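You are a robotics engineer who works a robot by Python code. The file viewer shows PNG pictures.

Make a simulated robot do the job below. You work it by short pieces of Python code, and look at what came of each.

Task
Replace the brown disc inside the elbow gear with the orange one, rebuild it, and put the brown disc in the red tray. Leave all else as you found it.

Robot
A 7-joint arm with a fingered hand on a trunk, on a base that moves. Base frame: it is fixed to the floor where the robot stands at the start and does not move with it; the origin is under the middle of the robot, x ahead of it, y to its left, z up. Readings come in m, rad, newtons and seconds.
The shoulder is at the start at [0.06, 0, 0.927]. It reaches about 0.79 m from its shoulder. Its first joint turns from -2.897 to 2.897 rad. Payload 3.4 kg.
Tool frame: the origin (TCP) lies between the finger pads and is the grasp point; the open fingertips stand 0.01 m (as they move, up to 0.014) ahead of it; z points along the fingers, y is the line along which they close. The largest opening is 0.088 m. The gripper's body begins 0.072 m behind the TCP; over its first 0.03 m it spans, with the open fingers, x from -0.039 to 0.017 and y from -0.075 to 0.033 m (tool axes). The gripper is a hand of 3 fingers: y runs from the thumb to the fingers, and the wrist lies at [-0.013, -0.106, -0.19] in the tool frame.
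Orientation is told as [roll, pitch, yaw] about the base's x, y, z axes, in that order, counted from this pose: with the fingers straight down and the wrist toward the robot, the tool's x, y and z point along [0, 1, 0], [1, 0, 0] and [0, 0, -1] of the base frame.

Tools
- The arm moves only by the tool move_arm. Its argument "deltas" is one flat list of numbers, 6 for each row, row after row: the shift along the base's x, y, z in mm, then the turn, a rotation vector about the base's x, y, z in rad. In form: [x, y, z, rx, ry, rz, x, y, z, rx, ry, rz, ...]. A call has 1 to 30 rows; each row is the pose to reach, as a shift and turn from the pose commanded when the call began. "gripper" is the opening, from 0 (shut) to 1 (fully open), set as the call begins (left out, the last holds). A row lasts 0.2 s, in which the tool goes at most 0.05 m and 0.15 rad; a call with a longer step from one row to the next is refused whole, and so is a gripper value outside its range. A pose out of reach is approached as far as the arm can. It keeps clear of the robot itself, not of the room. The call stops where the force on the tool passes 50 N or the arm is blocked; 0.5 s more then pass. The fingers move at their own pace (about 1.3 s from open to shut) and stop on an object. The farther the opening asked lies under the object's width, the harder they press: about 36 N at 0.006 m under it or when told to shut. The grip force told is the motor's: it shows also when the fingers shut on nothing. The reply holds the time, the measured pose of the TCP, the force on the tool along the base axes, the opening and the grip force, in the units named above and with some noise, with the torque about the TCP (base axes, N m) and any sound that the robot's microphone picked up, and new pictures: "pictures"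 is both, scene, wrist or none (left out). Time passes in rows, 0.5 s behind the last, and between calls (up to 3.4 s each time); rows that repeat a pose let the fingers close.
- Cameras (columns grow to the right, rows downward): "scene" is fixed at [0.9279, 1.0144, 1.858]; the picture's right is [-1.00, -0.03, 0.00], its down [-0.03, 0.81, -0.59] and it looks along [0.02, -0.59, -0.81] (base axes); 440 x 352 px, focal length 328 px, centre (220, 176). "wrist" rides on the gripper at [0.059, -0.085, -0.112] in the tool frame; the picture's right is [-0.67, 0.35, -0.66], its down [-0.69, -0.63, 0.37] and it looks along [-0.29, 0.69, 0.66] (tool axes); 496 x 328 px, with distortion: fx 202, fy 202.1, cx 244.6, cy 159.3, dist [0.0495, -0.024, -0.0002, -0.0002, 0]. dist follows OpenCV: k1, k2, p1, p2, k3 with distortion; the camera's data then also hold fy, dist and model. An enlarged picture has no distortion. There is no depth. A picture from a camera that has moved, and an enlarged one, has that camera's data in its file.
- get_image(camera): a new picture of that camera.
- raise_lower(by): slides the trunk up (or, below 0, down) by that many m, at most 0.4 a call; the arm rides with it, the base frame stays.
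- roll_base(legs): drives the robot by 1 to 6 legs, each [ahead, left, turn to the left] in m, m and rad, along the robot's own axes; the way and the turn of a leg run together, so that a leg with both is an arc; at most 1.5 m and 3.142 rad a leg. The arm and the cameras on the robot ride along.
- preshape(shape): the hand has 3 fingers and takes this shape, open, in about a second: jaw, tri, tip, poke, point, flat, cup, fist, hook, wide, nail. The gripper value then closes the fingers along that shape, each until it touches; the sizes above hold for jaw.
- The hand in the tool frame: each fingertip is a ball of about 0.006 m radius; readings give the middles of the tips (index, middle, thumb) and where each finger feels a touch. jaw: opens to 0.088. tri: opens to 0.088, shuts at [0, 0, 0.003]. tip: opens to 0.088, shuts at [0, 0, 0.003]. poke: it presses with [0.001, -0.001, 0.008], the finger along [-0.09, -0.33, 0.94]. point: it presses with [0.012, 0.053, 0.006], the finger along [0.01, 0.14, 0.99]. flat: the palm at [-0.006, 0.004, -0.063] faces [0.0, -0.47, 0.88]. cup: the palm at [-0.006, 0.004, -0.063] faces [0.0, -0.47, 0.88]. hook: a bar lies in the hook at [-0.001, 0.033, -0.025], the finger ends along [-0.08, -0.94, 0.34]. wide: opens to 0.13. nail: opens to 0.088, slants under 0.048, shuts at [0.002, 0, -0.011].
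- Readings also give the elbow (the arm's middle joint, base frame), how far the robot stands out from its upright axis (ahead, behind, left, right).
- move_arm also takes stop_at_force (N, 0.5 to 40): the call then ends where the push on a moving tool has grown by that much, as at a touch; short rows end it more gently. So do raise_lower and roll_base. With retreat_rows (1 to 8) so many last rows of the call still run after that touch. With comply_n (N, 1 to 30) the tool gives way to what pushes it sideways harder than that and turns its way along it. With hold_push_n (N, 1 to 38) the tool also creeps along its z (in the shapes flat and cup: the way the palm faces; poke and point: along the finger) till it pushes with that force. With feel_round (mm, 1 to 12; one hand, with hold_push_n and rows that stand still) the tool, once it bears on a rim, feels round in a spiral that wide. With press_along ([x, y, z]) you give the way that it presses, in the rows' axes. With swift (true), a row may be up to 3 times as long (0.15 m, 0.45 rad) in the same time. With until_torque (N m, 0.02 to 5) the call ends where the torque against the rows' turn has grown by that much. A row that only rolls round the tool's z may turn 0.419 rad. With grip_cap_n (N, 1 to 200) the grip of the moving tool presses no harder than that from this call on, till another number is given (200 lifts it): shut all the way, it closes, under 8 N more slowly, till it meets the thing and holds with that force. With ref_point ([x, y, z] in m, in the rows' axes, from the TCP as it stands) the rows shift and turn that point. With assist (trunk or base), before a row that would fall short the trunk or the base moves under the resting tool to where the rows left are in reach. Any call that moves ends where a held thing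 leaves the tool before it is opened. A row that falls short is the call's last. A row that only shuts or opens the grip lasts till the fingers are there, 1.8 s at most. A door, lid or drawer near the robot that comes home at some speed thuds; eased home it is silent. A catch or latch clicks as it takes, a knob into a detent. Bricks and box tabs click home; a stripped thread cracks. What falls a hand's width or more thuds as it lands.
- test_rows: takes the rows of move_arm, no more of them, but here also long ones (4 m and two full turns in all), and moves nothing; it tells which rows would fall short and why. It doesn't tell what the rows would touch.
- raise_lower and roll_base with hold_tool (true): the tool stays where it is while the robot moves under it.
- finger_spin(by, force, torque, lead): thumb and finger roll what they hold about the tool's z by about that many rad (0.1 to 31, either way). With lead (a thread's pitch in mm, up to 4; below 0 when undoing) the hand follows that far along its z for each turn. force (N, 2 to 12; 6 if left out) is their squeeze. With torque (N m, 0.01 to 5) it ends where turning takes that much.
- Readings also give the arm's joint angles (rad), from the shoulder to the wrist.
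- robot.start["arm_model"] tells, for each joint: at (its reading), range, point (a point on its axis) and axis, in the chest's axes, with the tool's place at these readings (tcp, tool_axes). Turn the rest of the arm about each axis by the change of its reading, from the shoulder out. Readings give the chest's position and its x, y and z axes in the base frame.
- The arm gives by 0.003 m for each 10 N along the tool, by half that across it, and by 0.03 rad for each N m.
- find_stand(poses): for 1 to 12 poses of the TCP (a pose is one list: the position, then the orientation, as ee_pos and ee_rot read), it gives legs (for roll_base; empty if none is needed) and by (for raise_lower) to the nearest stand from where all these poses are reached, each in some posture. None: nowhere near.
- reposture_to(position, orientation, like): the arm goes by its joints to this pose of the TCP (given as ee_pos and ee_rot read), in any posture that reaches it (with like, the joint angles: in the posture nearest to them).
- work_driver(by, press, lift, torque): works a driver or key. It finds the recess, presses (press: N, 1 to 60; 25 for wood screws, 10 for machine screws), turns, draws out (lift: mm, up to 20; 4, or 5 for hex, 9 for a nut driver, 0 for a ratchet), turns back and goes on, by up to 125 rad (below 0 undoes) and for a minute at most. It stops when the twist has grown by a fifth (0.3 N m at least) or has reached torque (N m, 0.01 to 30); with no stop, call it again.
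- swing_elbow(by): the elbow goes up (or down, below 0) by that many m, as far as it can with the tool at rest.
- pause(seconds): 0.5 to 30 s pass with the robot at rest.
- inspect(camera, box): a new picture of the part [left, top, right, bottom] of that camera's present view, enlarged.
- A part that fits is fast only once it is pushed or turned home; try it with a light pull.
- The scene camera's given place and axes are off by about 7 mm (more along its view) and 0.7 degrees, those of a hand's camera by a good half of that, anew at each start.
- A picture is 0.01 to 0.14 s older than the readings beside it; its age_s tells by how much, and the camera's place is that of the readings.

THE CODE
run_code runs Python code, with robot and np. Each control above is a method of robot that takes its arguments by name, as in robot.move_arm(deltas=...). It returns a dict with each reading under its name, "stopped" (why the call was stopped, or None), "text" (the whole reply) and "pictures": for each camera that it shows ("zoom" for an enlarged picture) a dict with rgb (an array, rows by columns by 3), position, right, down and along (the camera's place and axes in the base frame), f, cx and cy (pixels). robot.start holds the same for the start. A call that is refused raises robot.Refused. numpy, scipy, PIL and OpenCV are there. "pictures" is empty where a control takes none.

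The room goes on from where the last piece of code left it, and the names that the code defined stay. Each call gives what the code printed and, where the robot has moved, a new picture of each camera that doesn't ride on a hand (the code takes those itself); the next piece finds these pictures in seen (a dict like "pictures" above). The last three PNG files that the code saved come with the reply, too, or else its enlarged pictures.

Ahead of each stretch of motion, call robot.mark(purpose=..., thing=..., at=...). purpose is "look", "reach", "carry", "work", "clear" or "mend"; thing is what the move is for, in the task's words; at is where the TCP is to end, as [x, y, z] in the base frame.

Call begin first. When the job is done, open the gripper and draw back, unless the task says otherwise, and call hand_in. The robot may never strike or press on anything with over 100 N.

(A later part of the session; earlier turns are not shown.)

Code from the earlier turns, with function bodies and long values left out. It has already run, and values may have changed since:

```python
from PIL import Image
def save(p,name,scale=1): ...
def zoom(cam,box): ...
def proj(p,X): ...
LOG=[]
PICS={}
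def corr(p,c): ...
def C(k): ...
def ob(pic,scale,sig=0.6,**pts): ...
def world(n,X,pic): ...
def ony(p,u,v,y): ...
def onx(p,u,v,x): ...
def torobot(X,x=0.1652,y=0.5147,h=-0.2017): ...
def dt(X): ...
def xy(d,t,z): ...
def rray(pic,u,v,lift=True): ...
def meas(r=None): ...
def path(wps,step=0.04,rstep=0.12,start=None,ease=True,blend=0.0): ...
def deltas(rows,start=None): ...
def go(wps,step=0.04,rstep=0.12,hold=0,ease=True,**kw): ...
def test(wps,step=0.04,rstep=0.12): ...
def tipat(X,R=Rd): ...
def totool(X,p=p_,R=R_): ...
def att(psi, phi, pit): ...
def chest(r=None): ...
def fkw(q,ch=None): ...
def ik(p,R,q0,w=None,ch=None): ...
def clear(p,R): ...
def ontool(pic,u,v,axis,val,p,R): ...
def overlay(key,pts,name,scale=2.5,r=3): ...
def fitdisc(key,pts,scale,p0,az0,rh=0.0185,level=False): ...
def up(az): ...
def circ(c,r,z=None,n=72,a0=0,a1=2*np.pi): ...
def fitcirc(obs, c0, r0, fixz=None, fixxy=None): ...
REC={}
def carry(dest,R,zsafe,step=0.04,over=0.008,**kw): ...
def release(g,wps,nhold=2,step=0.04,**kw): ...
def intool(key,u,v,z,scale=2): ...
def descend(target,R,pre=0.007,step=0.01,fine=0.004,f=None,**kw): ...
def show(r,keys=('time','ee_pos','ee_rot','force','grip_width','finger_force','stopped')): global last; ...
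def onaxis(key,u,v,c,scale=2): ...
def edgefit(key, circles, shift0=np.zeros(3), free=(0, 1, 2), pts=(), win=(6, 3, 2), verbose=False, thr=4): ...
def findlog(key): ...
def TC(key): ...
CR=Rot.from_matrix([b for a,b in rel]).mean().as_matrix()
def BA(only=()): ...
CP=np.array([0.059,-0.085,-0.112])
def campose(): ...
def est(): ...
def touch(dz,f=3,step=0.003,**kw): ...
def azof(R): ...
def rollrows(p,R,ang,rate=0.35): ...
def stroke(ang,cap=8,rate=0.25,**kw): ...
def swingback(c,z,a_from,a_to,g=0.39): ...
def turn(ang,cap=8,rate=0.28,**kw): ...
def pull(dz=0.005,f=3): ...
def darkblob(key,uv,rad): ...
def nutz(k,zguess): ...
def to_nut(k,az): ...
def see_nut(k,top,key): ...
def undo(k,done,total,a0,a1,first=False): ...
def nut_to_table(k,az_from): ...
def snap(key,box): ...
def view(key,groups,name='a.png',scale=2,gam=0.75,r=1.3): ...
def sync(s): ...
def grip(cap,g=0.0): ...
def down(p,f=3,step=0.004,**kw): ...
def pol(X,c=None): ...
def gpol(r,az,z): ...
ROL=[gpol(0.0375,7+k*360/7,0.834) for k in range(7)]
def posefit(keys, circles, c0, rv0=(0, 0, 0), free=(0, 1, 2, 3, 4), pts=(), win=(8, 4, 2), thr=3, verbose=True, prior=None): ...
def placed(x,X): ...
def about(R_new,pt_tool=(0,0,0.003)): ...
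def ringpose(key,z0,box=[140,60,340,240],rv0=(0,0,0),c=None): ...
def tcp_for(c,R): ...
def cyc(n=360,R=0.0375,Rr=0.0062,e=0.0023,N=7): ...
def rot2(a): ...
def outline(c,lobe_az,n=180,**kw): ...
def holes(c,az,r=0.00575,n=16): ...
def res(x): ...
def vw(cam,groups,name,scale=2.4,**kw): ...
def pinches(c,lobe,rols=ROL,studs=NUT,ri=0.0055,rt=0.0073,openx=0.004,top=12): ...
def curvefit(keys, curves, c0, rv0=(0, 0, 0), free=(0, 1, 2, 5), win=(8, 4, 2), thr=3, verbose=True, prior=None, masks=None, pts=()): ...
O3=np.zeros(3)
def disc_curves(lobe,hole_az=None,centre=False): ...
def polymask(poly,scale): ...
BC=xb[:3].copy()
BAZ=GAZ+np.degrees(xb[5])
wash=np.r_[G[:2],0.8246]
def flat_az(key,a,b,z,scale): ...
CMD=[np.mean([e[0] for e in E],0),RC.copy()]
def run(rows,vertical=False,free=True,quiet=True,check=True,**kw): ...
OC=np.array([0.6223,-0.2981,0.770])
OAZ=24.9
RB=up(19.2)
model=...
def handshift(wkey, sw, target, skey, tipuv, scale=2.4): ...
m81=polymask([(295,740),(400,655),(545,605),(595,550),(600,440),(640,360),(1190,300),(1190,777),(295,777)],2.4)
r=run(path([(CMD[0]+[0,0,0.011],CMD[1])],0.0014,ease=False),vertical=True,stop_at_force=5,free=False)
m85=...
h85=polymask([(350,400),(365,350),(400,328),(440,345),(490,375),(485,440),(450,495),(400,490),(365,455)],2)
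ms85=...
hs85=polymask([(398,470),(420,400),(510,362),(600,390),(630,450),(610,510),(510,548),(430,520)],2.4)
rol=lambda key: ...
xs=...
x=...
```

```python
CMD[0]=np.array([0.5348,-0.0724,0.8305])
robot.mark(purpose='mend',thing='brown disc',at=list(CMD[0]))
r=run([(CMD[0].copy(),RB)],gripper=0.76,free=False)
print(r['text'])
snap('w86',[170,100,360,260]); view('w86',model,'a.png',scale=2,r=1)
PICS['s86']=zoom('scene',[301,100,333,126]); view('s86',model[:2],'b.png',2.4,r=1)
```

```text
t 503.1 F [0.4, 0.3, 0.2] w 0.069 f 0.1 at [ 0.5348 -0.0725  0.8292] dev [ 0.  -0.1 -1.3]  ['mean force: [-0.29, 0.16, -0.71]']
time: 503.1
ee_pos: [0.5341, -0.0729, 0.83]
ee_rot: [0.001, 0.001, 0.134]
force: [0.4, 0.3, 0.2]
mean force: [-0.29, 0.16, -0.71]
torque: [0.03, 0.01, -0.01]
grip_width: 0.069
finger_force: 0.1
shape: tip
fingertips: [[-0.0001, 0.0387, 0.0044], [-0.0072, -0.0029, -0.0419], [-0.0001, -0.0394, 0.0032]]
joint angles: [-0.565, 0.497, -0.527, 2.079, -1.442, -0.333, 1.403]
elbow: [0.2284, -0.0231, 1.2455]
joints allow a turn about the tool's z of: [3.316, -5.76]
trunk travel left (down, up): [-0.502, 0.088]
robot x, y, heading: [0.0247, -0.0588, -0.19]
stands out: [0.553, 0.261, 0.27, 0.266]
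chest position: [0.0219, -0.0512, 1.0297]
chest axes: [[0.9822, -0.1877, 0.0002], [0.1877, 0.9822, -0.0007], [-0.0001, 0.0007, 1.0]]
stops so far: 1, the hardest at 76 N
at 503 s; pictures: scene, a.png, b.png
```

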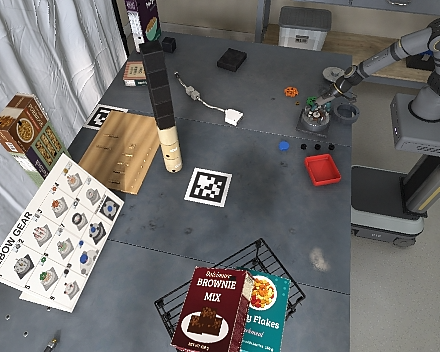

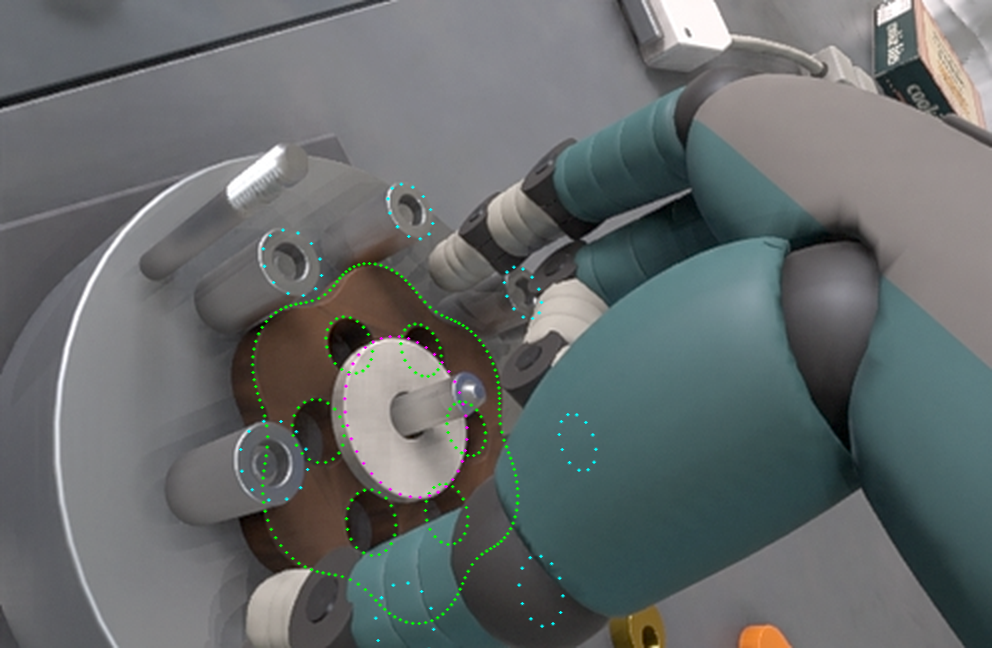

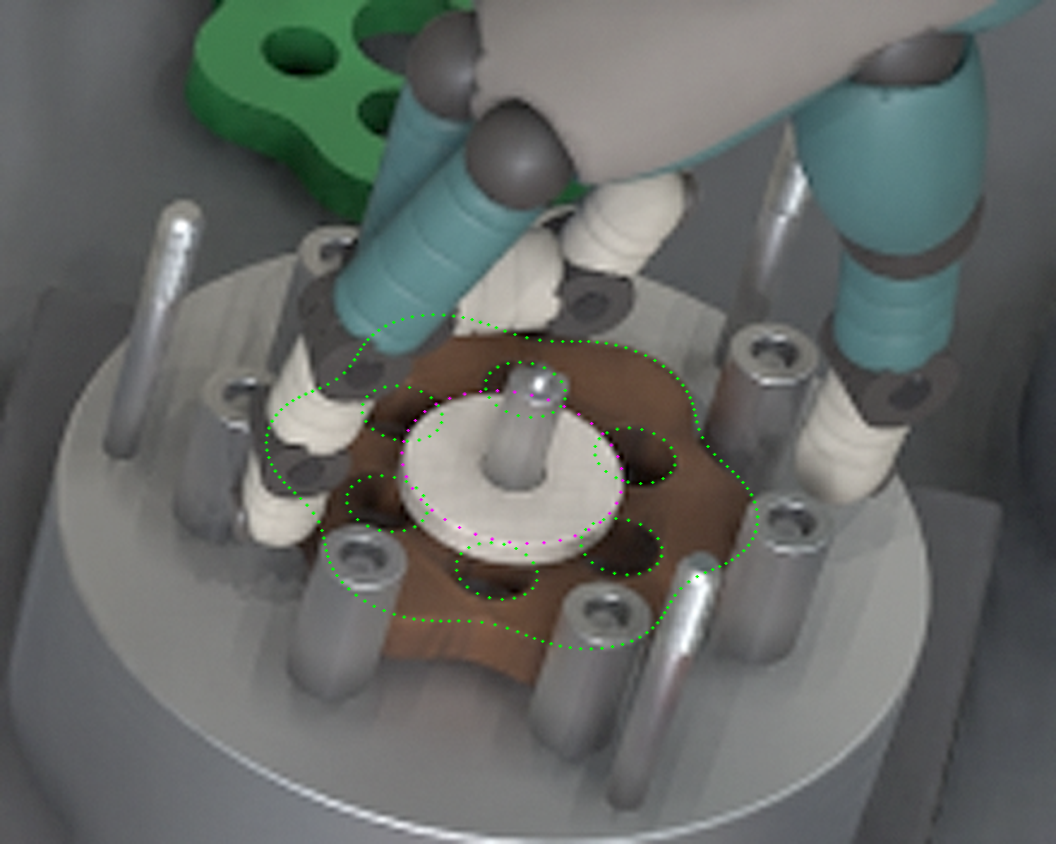

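```python
for i,l in enumerate(LOG):
    if l['time']<135 and l.get('finger_force',0)>1 or (l['time']<135 and l.get('touch')):
        print(i,l['time'],l.get('shape'),l['ee_pos'],l['ee_rot'],'F',l['force'],'w',l['grip_width'],'f',l['finger_force'],l['fingertips'][0],l['fingertips'][2],l.get('touch'))
```

```text
20 43.6 tip [1.3635, 0.2601, 0.7838] [0.882, -0.032, -1.264] F [0.2, -0.1, -0.7] w 0.0627 f 12.2 [-0.0007, 0.0364, 0.0041] [-0.001, -0.0343, 0.0027] [[-0.0001, 0.0371, 0.0034], None, [0.001, -0.0314, 0.0034]]
21 45.1 tip [1.3545, 0.2632, 0.806] [0.882, -0.034, -1.264] F [-0.8, 0.8, -0.7] w 0.0627 f 11.8 [-0.0007, 0.0364, 0.0041] [-0.001, -0.0343, 0.0027] [[0.0002, 0.0371, 0.0038], None, [0.0008, -0.0312, 0.0024]]
22 47.3 tip [1.2418, 0.3584, 0.9044] [0.884, -0.034, -1.266] F [-1.1, -0.8, 0.0] w 0.0624 f 11.9 [-0.0007, 0.0364, 0.0041] [-0.001, -0.0343, 0.0027] [[-0.0001, 0.0367, 0.003], None, [0.0008, -0.0307, 0.0033]]
23 52.5 tip [0.6893, -0.1204, 0.9044] [0.88, -0.034, -1.253] F [0.7, 0.3, 0.1] w 0.0624 f 12.0 [-0.0007, 0.0364, 0.0041] [-0.001, -0.0343, 0.0027] [[-0.0003, 0.0368, 0.0037], None, [0.0002, -0.031, 0.0028]]
24 54.9 tip [0.618, -0.2979, 0.7862] [0.876, 0.012, -1.261] F [-0.2, -0.1, 0.3] w 0.0619 f 12.0 [-0.0007, 0.0364, 0.0041] [0.0006, -0.0349, 0.003] [[-0.0001, 0.037, 0.0036], None, [0.0014, -0.0305, 0.0039]]
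25 57.2 tip [0.618, -0.2978, 0.7704] [0.876, 0.011, -1.261] F [-0.1, -0.5, 1.8] w 0.0619 f 12.1 [-0.0007, 0.0364, 0.0041] [0.0002, -0.0343, 0.0033] [[-0.0003, 0.037, 0.0026], None, [0.0011, -0.0315, 0.0027]]
29 65.2 tip [0.5366, -0.0802, 0.8627] [0.004, -0.003, 0.214] F [0.3, -0.9, -0.4] w 0.038 f 19.8 [-0.0001, 0.0272, 0.0031] [-0.0002, -0.0233, 0.0023] [[0.0012, 0.0234, 0.0036], None, [0.0009, -0.0191, 0.0019]]
30 67.2 tip [0.5388, -0.0809, 0.8826] [0.002, -0.001, 0.214] F [-0.2, 0.2, 0.0] w 0.035 f 20.1 [-0.0001, 0.0272, 0.0031] [0.0004, -0.0221, 0.0024] [[0.0005, 0.0239, 0.0027], None, [-0.0005, -0.0187, 0.0026]]
31 69.6 tip [0.6855, 0.0616, 0.7777] [0.002, -0.001, 0.213] F [0.0, -0.9, -0.1] w 0.0349 f 19.8 [-0.0001, 0.0272, 0.0031] [0.0004, -0.0221, 0.0024] [[0.0007, 0.0231, 0.0031], None, [0.0002, -0.0195, 0.0023]]
32 71.0 tip [0.6867, 0.0621, 0.7723] [0.002, -0.001, 0.213] F [0.4, -0.7, 1.0] w 0.0348 f 19.6 [-0.0001, 0.0272, 0.0031] [0.0004, -0.0221, 0.0016] [[-0.0001, 0.024, 0.0029], None, [0.0, -0.0195, 0.0018]]
at 503 s; pictures: none, as the robot has not moved
```

```python
def intool(key,curves,z,c0,mask,az_rel):
    # fit x,y,yaw of a level part in the tool frame for a given tool z of its top; uses a level virtual hand at az 0
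    R=up(az_rel); q=dict(PICS[key]); q['position']=R@CP; q['right'],q['down'],q['along']=(R@CR).T; PICS['w_t']=q
    x=curvefit('w_t',curves,R@np.r_[c0[:2],z],free=(0,1,5),win=(12,6,3,2),masks={'w_t':mask},verbose=True)
    return R.T@x[:3],x[5],R
h84=polymask([(438,480),(455,410),(510,383),(570,410),(620,430),(605,530),(560,590),(490,580),(450,540)],2.4)
m84=polymask([(315,700),(350,648),(440,640),(555,605),(600,570),(615,440),(640,370),(600,345),(530,345),(525,300),(1190,200),(1190,777),(315,777)],2.4)
for z in (-0.002,0.0,0.002):
    c,yaw,R=intool('w84',disc_curves(BAZ+30,BAZ),z,np.array([-0.007-z*0.5,0.002+z*0.75]),lambda uv:m84(uv) and h84(uv),19.2)
    O=placed(np.r_[R@c,0,0,yaw],outline(O3,BAZ+30,n=1440))@R
    i=np.argsort(np.abs(O[:,0]))[:6]; print(z,c*1000,'rim y',O[i,1].max().round(4),O[i,1].min().round(4))
PICS['s86b']=zoom('scene',[305,112,318,122]); save(PICS['s86b'],'a.png',2)
im=Image.fromarray(np.asarray(PICS['s84']['rgb']).astype(np.uint8)).crop((70,170,190,290)).resize((840,840),Image.BICUBIC); im.save('b.png')
im=Image.fromarray(np.asarray(PICS['w84']['rgb']).astype(np.uint8)).crop((190,90,290,170)).resize((1000,800),Image.BICUBIC); im.save('c.png')
```

```text
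['w_t'] n 85 med 0.47 c [ 0.0004 -0.0077  0.002 ] dc mm [-0.94 -1.86  0.  ] rv deg [0.   0.   1.49]
-0.002 [-7.7167 -0.6832 -2.    ] rim y 0.0277 -0.033
['w_t'] n 95 med 0.39 c [ 0.0022 -0.0083  0.    ] dc mm [-0.77 -1.59  0.  ] rv deg [0.  0.  1.8]
0.0 [-8.4727  1.024   0.    ] rim y 0.0294 -0.0313
['w_t'] n 87 med 0.68 c [ 0.0039 -0.0088 -0.002 ] dc mm [-0.69 -1.36  0.  ] rv deg [0.   0.   2.35]
0.002 [-9.2575  2.6319  2.    ] rim y 0.031 -0.0296
at 503 s; pictures: a.png, b.png, c.png
```

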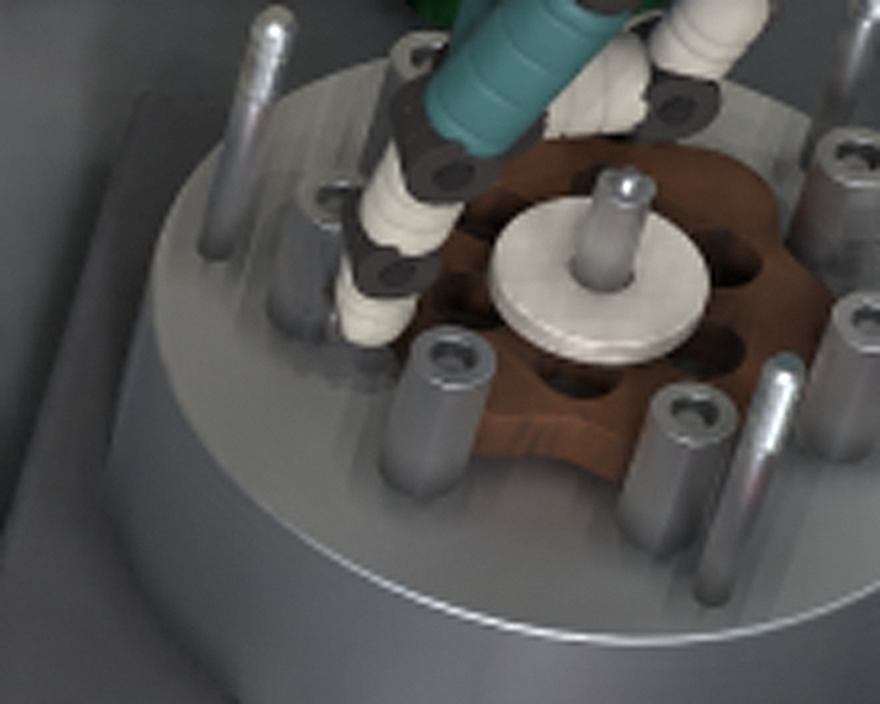

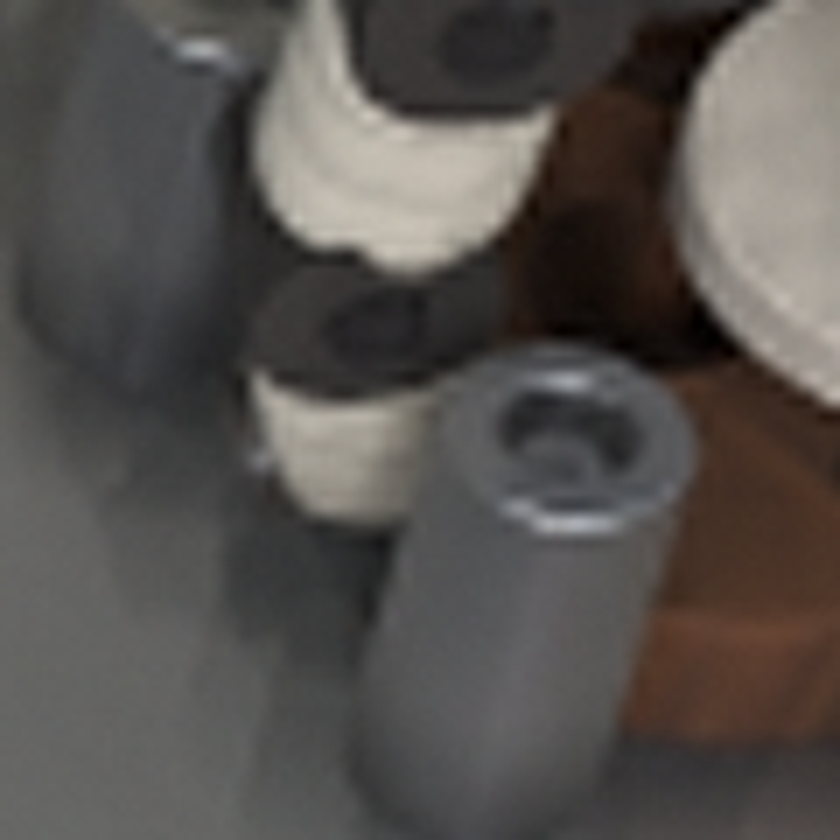

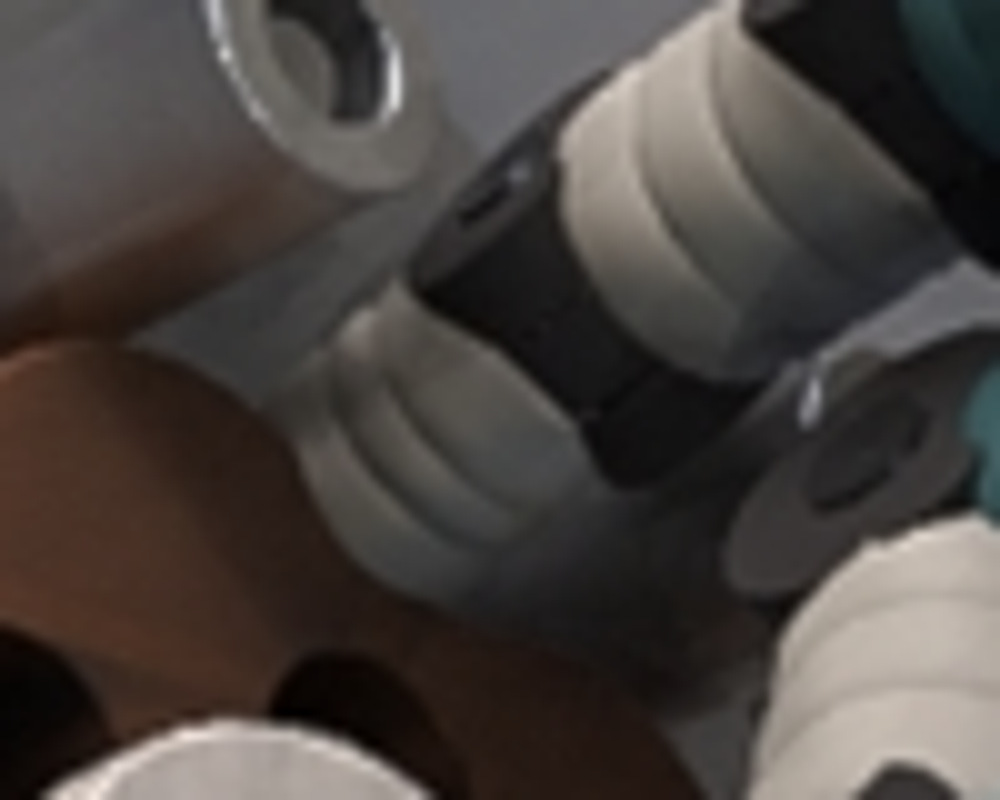

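```python
RB2=up(97.2); MB2=np.array([0.5457,-0.0829])
robot.mark(purpose='mend',thing='brown disc',at=[*MB2,0.821])
p0=CMD[0].copy()
wps=[(np.r_[p0[:2],0.852],RB),(np.r_[p0[:2]*0.85+MB2*0.15,0.870],up(28)),(np.r_[p0[:2]*0.15+MB2*0.85,0.870],up(88)),(np.r_[MB2,0.855],RB2),(np.r_[MB2,0.846],RB2)]
r=go(wps,step=0.025,rstep=0.14,gripper=0.76)
snap('w87',[160,100,350,260]); 
m87=polymask([(300,720),(380,650),(560,600),(640,500),(1190,300),(1190,777),(300,777)],2.4)
x=curvefit('w87',[circ(wash-BC,0.015,n=50)]+disc_curves(BAZ+30,BAZ)[:1]+[circ(np.r_[r_[:2],0.834]-BC,0.0058,n=24) for r_ in ROL[1:6]],BC,free=(0,1,2),win=(10,6,3,2),masks={'w87':m87})
view('w87',[placed(x,np.vstack(disc_curves(BAZ+30,BAZ))),circ(wash+x[:3]-BC,0.015,n=40),np.vstack([circ(np.r_[r_[:2],0.834]+x[:3]-BC,0.0058,n=12) for r_ in ROL])],'a.png',scale=2.4,r=1)
PICS['s87']=zoom('scene',[299,94,337,126]); view('s87',[CMD[0]+np.array(r['fingertips'])[[0,2]]@CMD[1].T],'b.png',2.4)
print(CMD[0],CMD[0]-(x[:3]-BC))
```

```text
t 506.0 F [-0.4, -1.2, -0.3] w 0.069 f 0.1 at [ 0.5451 -0.0809  0.8459] dev [-0.6  2.  -0.1]  []
['w87'] n 175 med 0.64 c [ 0.5384 -0.082   0.8191] dc mm [ 0.77 -1.51 -1.36] rv deg [0. 0. 0.]
[ 0.5456 -0.0824  0.846 ] [ 0.5448 -0.0809  0.8473]
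at 506 s; pictures: scene, a.png, b.png
```

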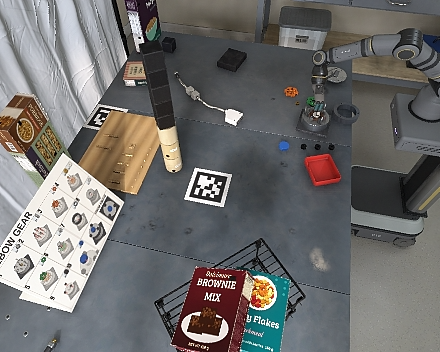

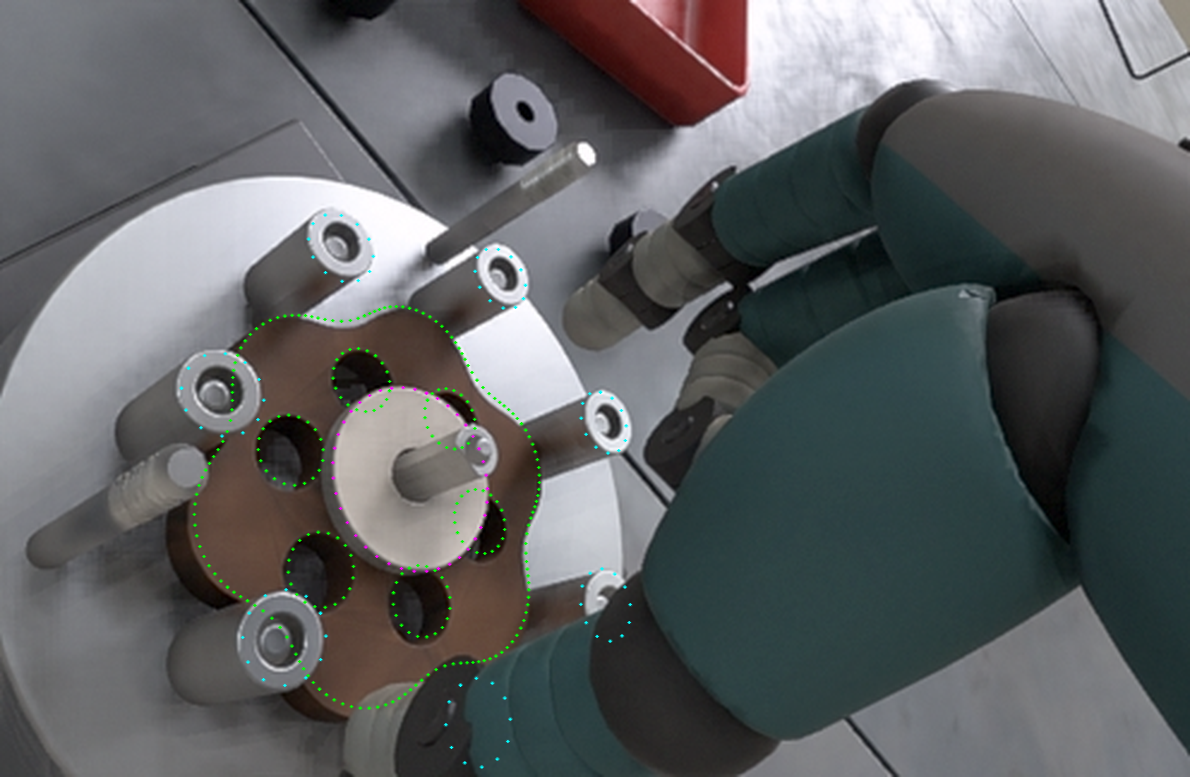

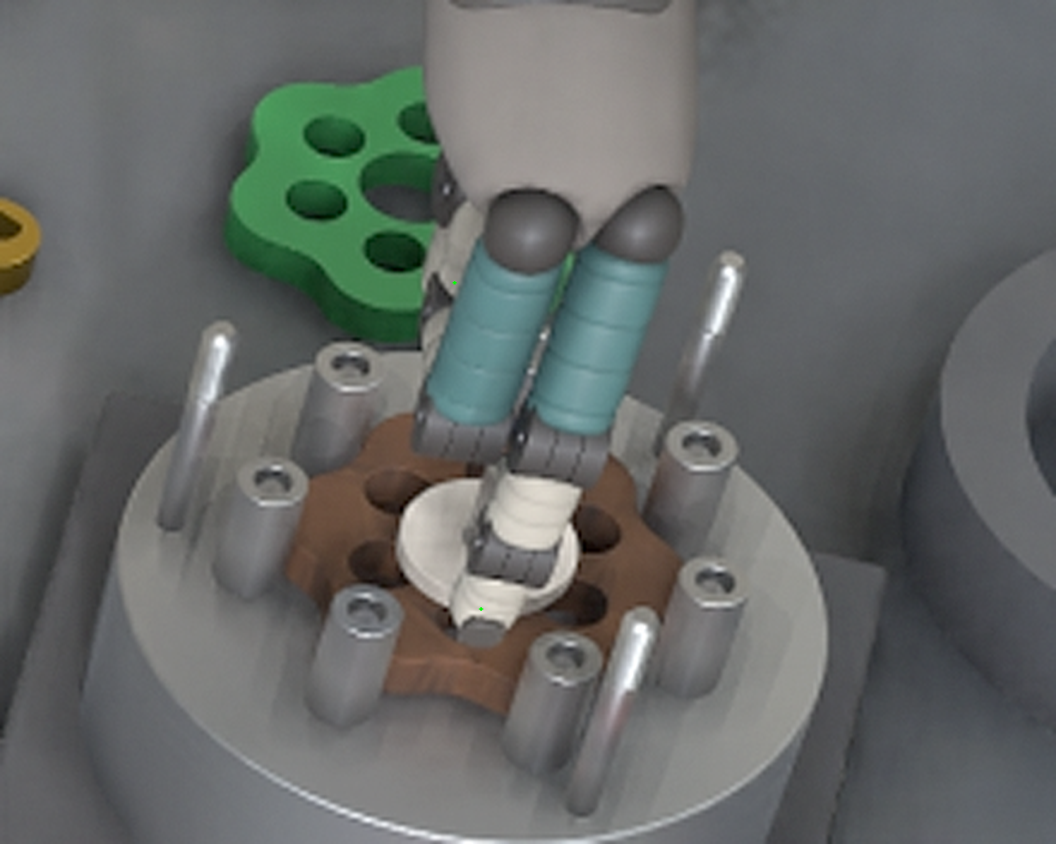

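```python
sync(np.array([0.0007,-0.0015,-0.001]))
r=run(path([(np.r_[MB2,0.838],RB2),(np.r_[MB2,0.817],RB2)],0.004,ease=False),vertical=True,stop_at_force=4,free=False)
print(r['fingertips'],r.get('touch'),r['torque'])
snap('w88',[170,100,360,260]); 
m88=polymask([(290,700),(360,640),(550,600),(600,520),(615,420),(660,350),(1190,300),(1190,777),(290,777)],2.4)
x=curvefit('w88',[circ(wash-BC,0.015,n=50)]+disc_curves(BAZ+30,BAZ)[:1]+[circ(np.r_[r_[:2],0.834]-BC,0.0058,n=24) for r_ in ROL[2:6]],BC,free=(0,1,2),win=(10,6,3,2),masks={'w88':m88})
view('w88',[placed(x,np.vstack(disc_curves(BAZ+30,BAZ))),circ(wash+x[:3]-BC,0.015,n=40),np.vstack([circ(np.r_[r_[:2],0.834]+x[:3]-BC,0.0058,n=12) for r_ in ROL])],'a.png',scale=2.4,r=1)
PICS['s88']=zoom('scene',[304,104,330,125]); view('s88',[CMD[0]+np.array(r['fingertips'])[[0,2]]@CMD[1].T],'b.png',2.4)
print(CMD[0],CMD[0]-(x[:3]-BC))
```

```text
t 508.3 F [0.6, 0.1, 4.1] w 0.067 f 9.6 at [ 0.5465 -0.0838  0.8203] dev [ 0.8 -0.9  3.3] STOP stopped in row 8: the force on the tool changed by as much as was aske []
[[0.0, 0.0353, 0.004], [-0.0075, -0.0028, -0.0426], [-0.0008, -0.0341, 0.0031]] [[0.0011, 0.0345, 0.0062], None, [0.0022, -0.0321, 0.0047]] [0.04, -0.01, 0.02]
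['w88'] n 137 med 0.49 c [ 0.5382 -0.0799  0.8193] dc mm [ 0.56  0.5  -1.25] rv deg [0. 0. 0.]
[ 0.5457 -0.0829  0.8203] [ 0.5451 -0.0834  0.8215]
at 508 s; pictures: scene, a.png, b.png
```

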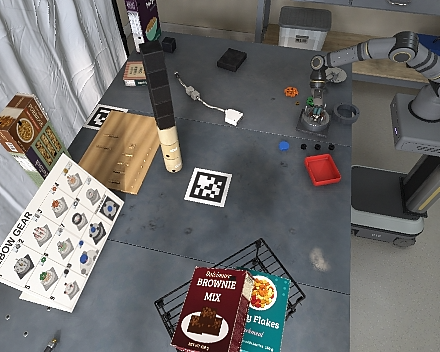

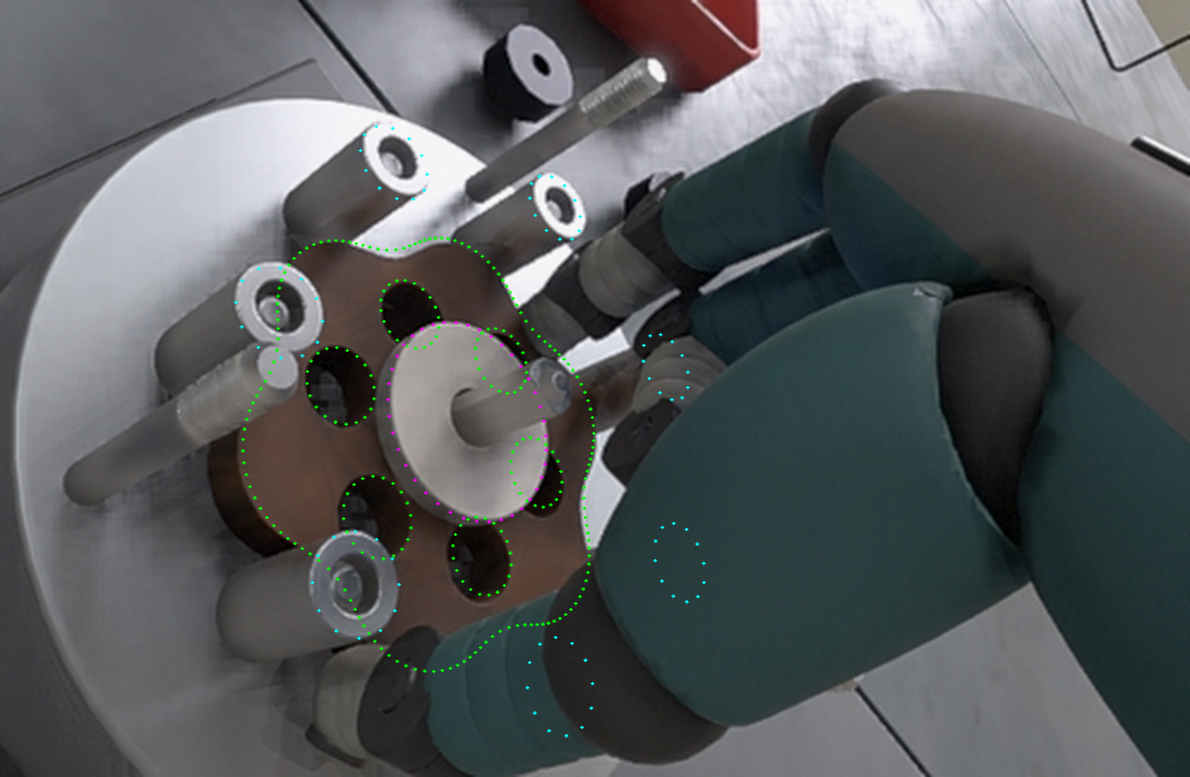

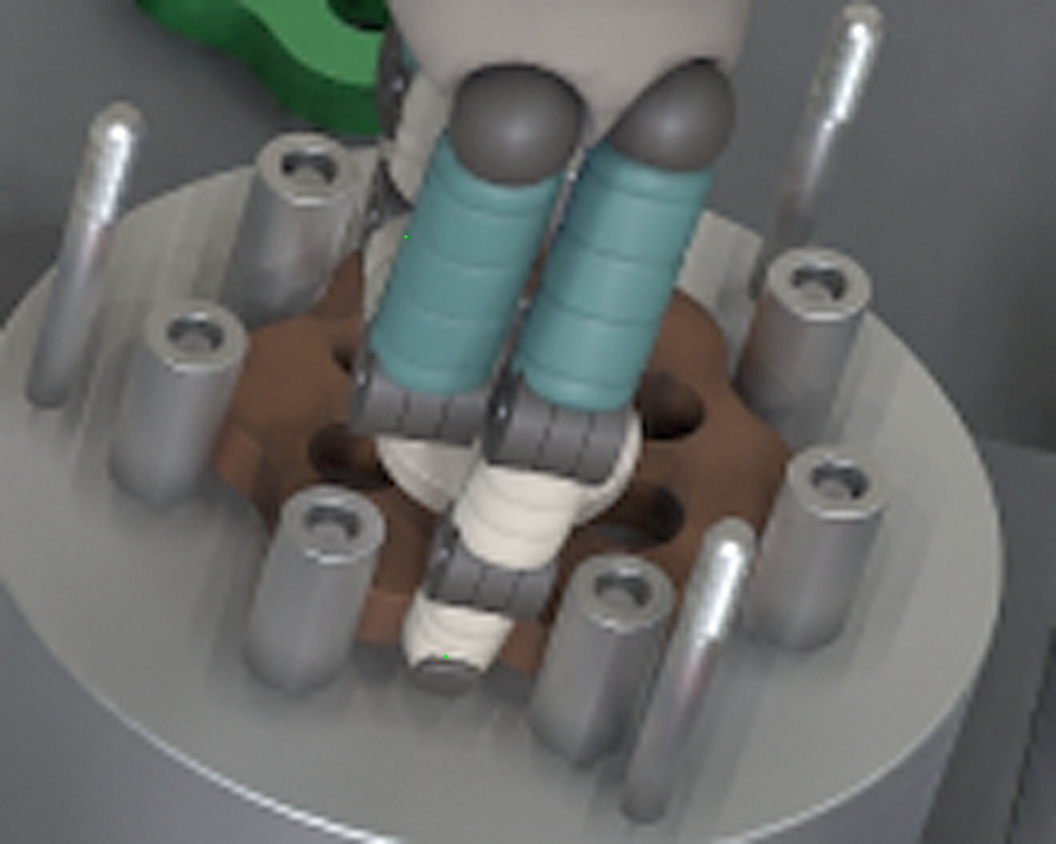

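```python
CMD[0]=np.array([0.5455,-0.0833,0.8212])
r=grip(6)
REC['brown_grasp']=[CMD[0].copy(),CMD[1].copy()]
snap('w89',[170,100,360,260])
robot.mark(purpose='carry',thing='brown disc',at=list(xy(0.555,-0.225,0.771)))
r=run(path([(CMD[0]+[0,0,0.015],CMD[1])],0.005,ease=False),vertical=True,free=False)
print(r['fingertips'],r.get('touch'))
snap('w90',[170,100,360,260]); view('w89',[],'a.png',scale=2); view('w90',[],'b.png',scale=2)
PICS['s90']=zoom('scene',[301,100,333,126]); save(PICS['s90'],'c.png',2.4)
```

```text
t 509.1 F [-0.5, 0.5, 0.7] w 0.0611 f 6.0 at [ 0.5464 -0.0839  0.82  ] dev [ 0.9 -0.6 -1.2]  ['mean force: [0.01, 0.07, 2.93]']
    ['fingertips: [[0.0, 0.0353, 0.004], [-0.0066, -0.0034, -0.0481], [-0.0008, -0.0341, 0.0031]]', 'touch: [[0.0008, 0.0339, 0.0049], -, [0.0004, -0.0309, 0.0044]]']
  t 510.4 F [0.0, 0.7, 0.5] w 0.0604 f 5.7 at [ 0.547  -0.0852  0.8333] dev [ 1.5 -1.9 -2.9]  []
[[0.0, 0.0353, 0.004], [-0.0065, -0.0017, -0.0495], [-0.0008, -0.0341, 0.0031]] [[0.0001, 0.0323, 0.0037], None, [0.0004, -0.0288, 0.0033]]
at 511 s; pictures: scene, a.png, b.png, c.png
```

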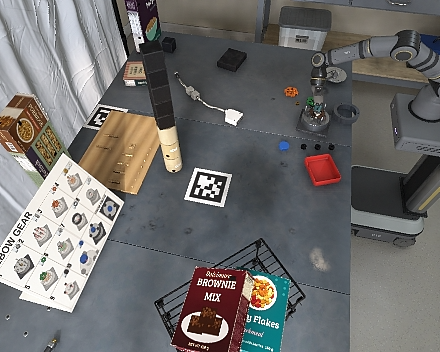

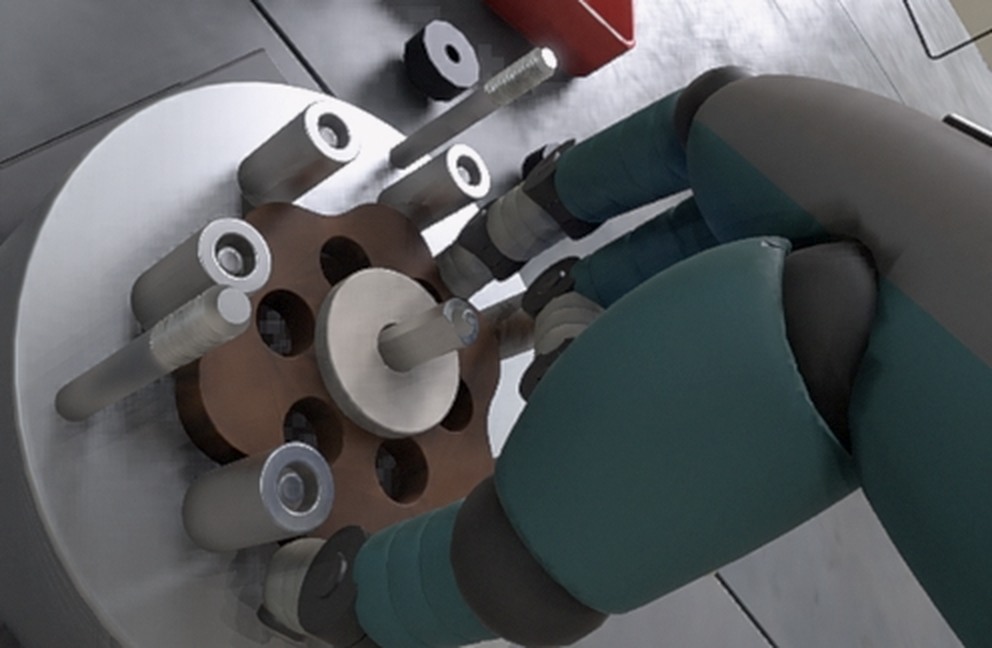

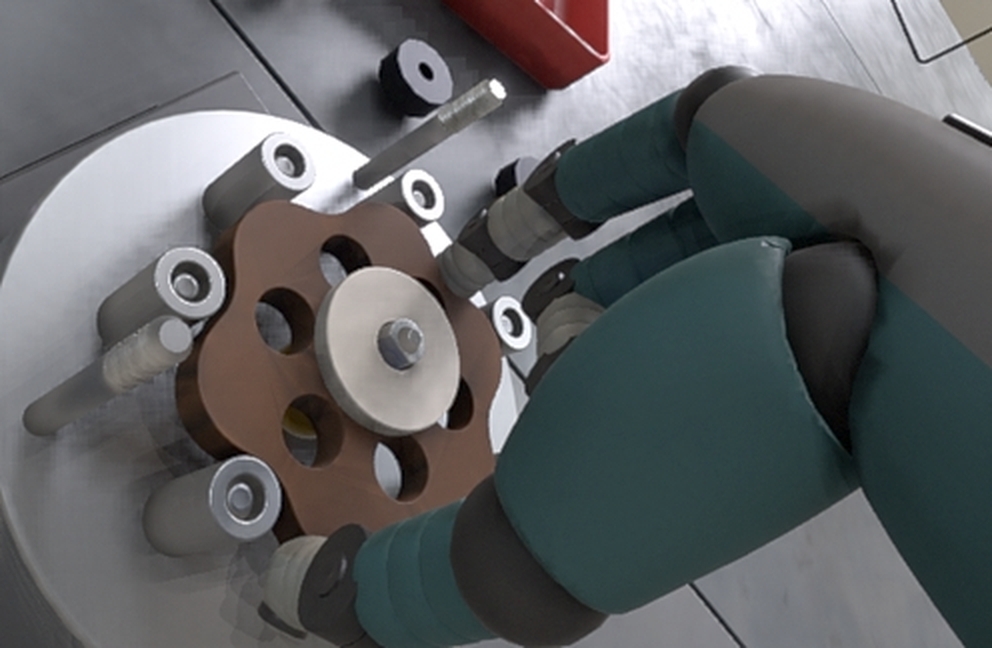

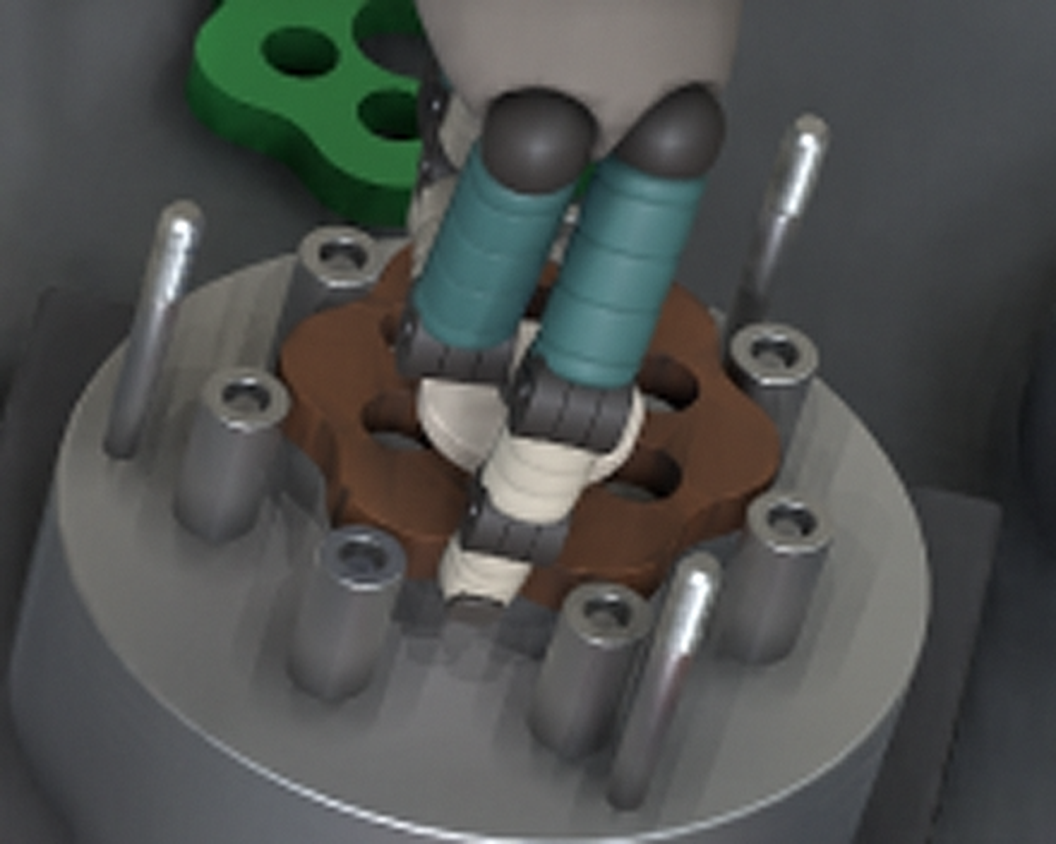

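```python
RBT=up(77.2)
dest=xy(0.562,-0.225,0.771); p0=CMD[0].copy(); u=dest-p0; u[2]=0; u/=np.linalg.norm(u)
wps=[(np.r_[p0[:2],0.860],RB2),(np.r_[(p0+u*0.004)[:2],0.874],RB2),(np.r_[(p0+u*0.03)[:2],0.880],RB2),(np.r_[(p0+u*0.11)[:2],0.878],up(90)),(np.r_[(dest-u*0.04)[:2],0.835],up(79)),(np.r_[(dest-u*0.004)[:2],0.80],RBT),(dest+[0,0,0.008],RBT)]
rows=path([wps[0]],0.009,ease=False)
rows+=path(wps[1:],0.024,start=wps[0])
r=run(rows)
r=touch(0.012,f=2,step=0.003,free=False)
REC['brown_table']=[CMD[0].copy(),CMD[1].copy()]
print(r['fingertips'],r.get('touch'))
snap('w91',[170,100,360,260]); view('w91',[],'a.png',scale=2)
PICS['s91']=zoom('scene',[303,103,331,127]); save(PICS['s91'],'b.png',2.4)
```

```text
t 514.7 F [-0.4, -0.6, -0.2] w 0.0557 f 6.3 at [ 0.5088 -0.3337  0.7759] dev [ 2.1 -2.5 -3.1]  []
  t 516.3 F [-0.2, -0.3, 2.5] w 0.0558 f 5.9 at [ 0.508  -0.3337  0.7701] dev [ 0.7 -1.9  3.9] STOP stopped in row 5: the force on the tool changed by as much as was aske []
[[0.0, 0.0353, 0.0026], [-0.0065, -0.0017, -0.0495], [-0.0002, -0.0343, 0.0021]] [[-0.0001, 0.0329, 0.0045], None, [-0.0004, -0.0306, 0.0018]]
at 516 s; pictures: scene, a.png, b.png
```

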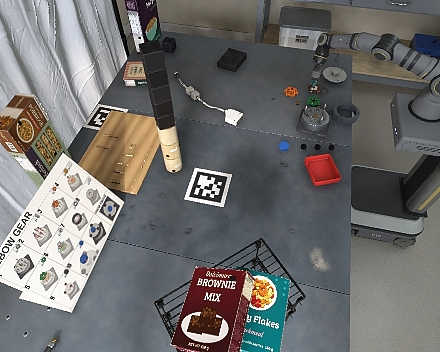

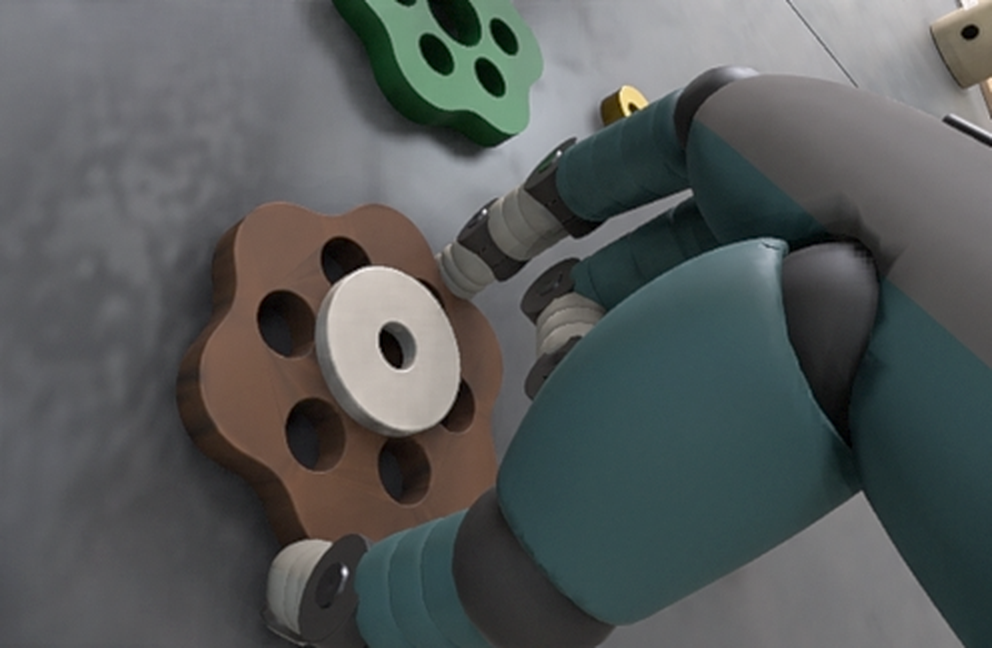

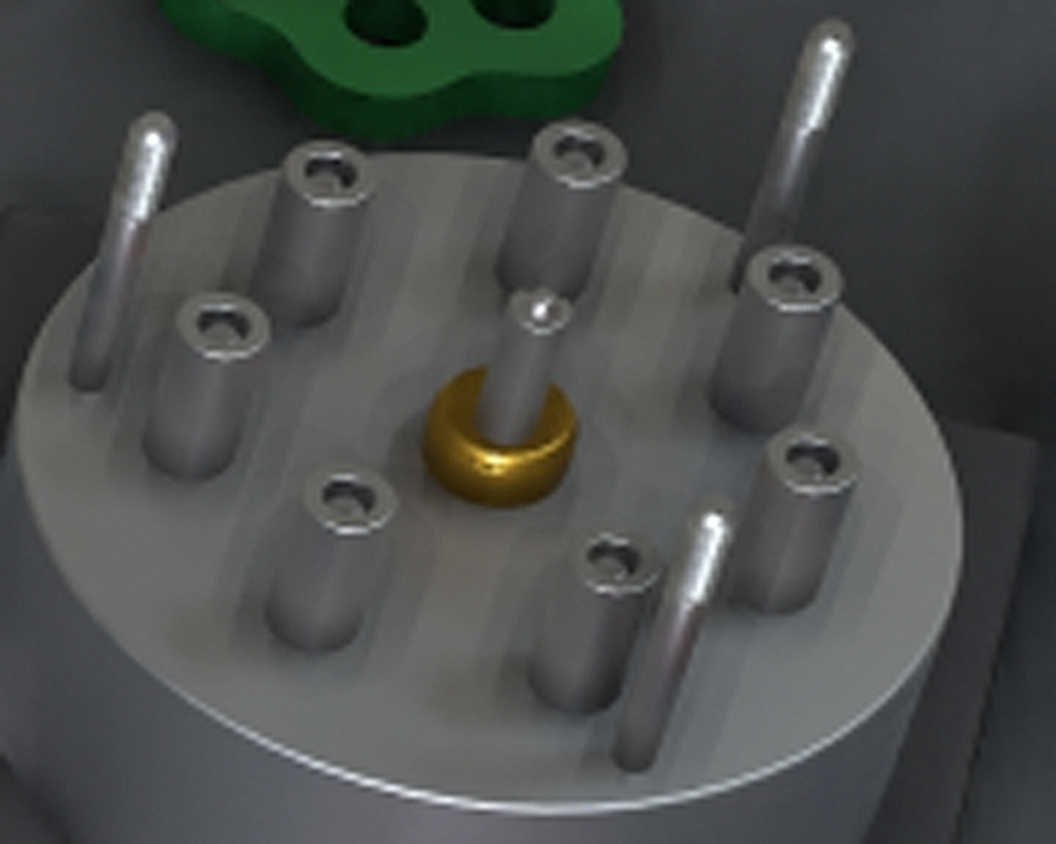

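```python
def inhand(key,curves_fn,c_tool,az_rel,mask,free=(0,1,2,3,4,5),win=(10,6,3,2),rv0=(0,0,0),prior=None):
    # pose of a held part in the tool frame; the part's curves are built for a hand at az 0
    R=up(0); q=dict(PICS[key]); q['position']=R@CP; q['right'],q['down'],q['along']=(R@CR).T; PICS['w_t']=q
    x=curvefit('w_t',curves_fn,R@np.array(c_tool),R@np.array(rv0,float),free=free,win=win,masks={'w_t':mask} if mask else None,verbose=False,prior=prior)
    c=R.T@x[:3]; rv=R.T@x[3:]
    print(key,'centre in tool mm',(c*1000).round(2),'rot about tool axes deg',np.degrees(rv).round(2),'az of holes rel. hand',round(az_rel+np.degrees(x[5]),2))
    return c,rv,x
m90=polymask([(262,580),(290,535),(360,520),(465,495),(497,460),(520,380),(520,300),(470,300),(435,265),(992,100),(992,648),(262,648)],2)
h90=polymask([(312,340),(330,285),(370,262),(420,280),(463,340),(455,410),(405,440),(345,415)],2)
for k in ('w89','w90','w91'):
    c,rv,x=inhand(k,disc_curves(20.4,-9.6),[0.008,0.001,0.0],-9.6,lambda uv:m90(uv) and h90(uv))
print(RB2.T@(np.r_[BC[:2],0]-np.r_[MB2,0]))
RO=up(OAZ+9.6); MO=(OC-RO@np.array([0.008,0.0015,0]))[:2]; print(MO,dt(np.r_[MO,0]))
p0=CMD[0].copy()
test([(p0+[0,0,0.03],CMD[1]),(np.r_[p0[:2]*0.2+MO*0.8,0.805],RO),(np.r_[MO,0.79],RO),(np.r_[MO,0.766],RO),(np.r_[MO,0.84],RO),(np.r_[MO*0.6+MB2*0.4,0.885],up(60)),(np.r_[MB2,0.88],RB2)]);
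```

```text
w89 centre in tool mm [ 7.6   0.97 -0.19] rot about tool axes deg [-0.06 -0.72  2.3 ] az of holes rel. hand -11.9
w90 centre in tool mm [ 7.85  1.15 -0.41] rot about tool axes deg [-0.44 -1.05  2.5 ] az of holes rel. hand -12.1
w91 centre in tool mm [ 7.59  0.54 -1.06] rot about tool axes deg [ 0.53 -1.2   2.17] az of holes rel. hand -11.77
[0.0082 0.0019 0.    ]
[ 0.6241 -0.306 ] [ 0.6721 -0.1773  0.    ]
21 every row is in reach
fingertips at the last pose, as now bent (base frame): [[0.548, -0.049, 0.877], [0.552, -0.087, 0.929], [0.543, -0.119, 0.878]]
at 516 s; pictures: scene
```

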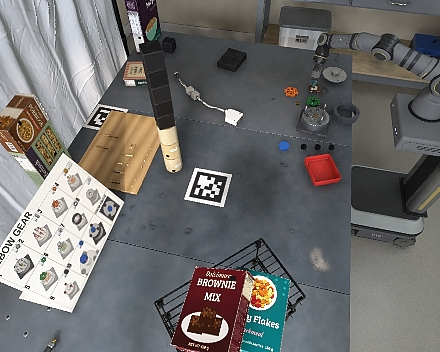

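```python
RO=up(OAZ+11); MO=(OC-RO@np.array([0.0078,0.001,0]))[:2]
p0=CMD[0].copy()
robot.mark(purpose='clear',thing='brown disc',at=list(p0+[0,0,0.025]))
r=release(0.79,[(p0+[0,0,0.025],CMD[1])],nhold=2,step=0.03)
robot.mark(purpose='reach',thing='orange disc',at=[*MO,0.771])
r=go([(np.r_[p0[:2]*0.85+MO*0.15,0.806],up(68)),(np.r_[p0[:2]*0.12+MO*0.88,0.803],RO),(np.r_[MO,0.789],RO)],step=0.03,rstep=0.13)
snap('w92',[160,100,350,260])
m92=polymask([(290,700),(360,640),(550,600),(600,520),(615,420),(660,350),(1190,300),(1190,777),(290,777)],2.4)
x=curvefit('w92',disc_curves(OAZ+30,OAZ,centre=True),OC,free=(0,1,2,5),win=(12,6,3,2),masks={'w92':m92})
x2=curvefit('w92',disc_curves(OAZ+30,OAZ,centre=True),OC,free=(0,1,5),win=(12,6,3,2),masks={'w92':m92})
view('w92',[placed(x,np.vstack(disc_curves(OAZ+30,OAZ,centre=True)))],'a.png',scale=2.4,r=1)
print(CMD[0])
```

```text
t 518.5 F [1.4, -0.1, -0.7] w 0.0691 f 0.0 at [ 0.5073 -0.3328  0.7961] dev [ 0.1 -1.   0.9]  []
  t 520.5 F [-0.4, -0.1, 0.4] w 0.0691 f 0.2 at [ 0.6232 -0.3059  0.7893] dev [-1.5 -0.3  0.3]  []
['w92'] n 251 med 0.45 c [ 0.6203 -0.2977  0.7701] dc mm [-1.97  0.44  0.07] rv deg [ 0.    0.   -0.06]
['w92'] n 254 med 0.49 c [ 0.6204 -0.2976  0.77  ] dc mm [-1.91  0.45  0.  ] rv deg [ 0.    0.   -0.05]
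[ 0.6243 -0.3057  0.7891]
at 521 s; pictures: scene, a.png
```

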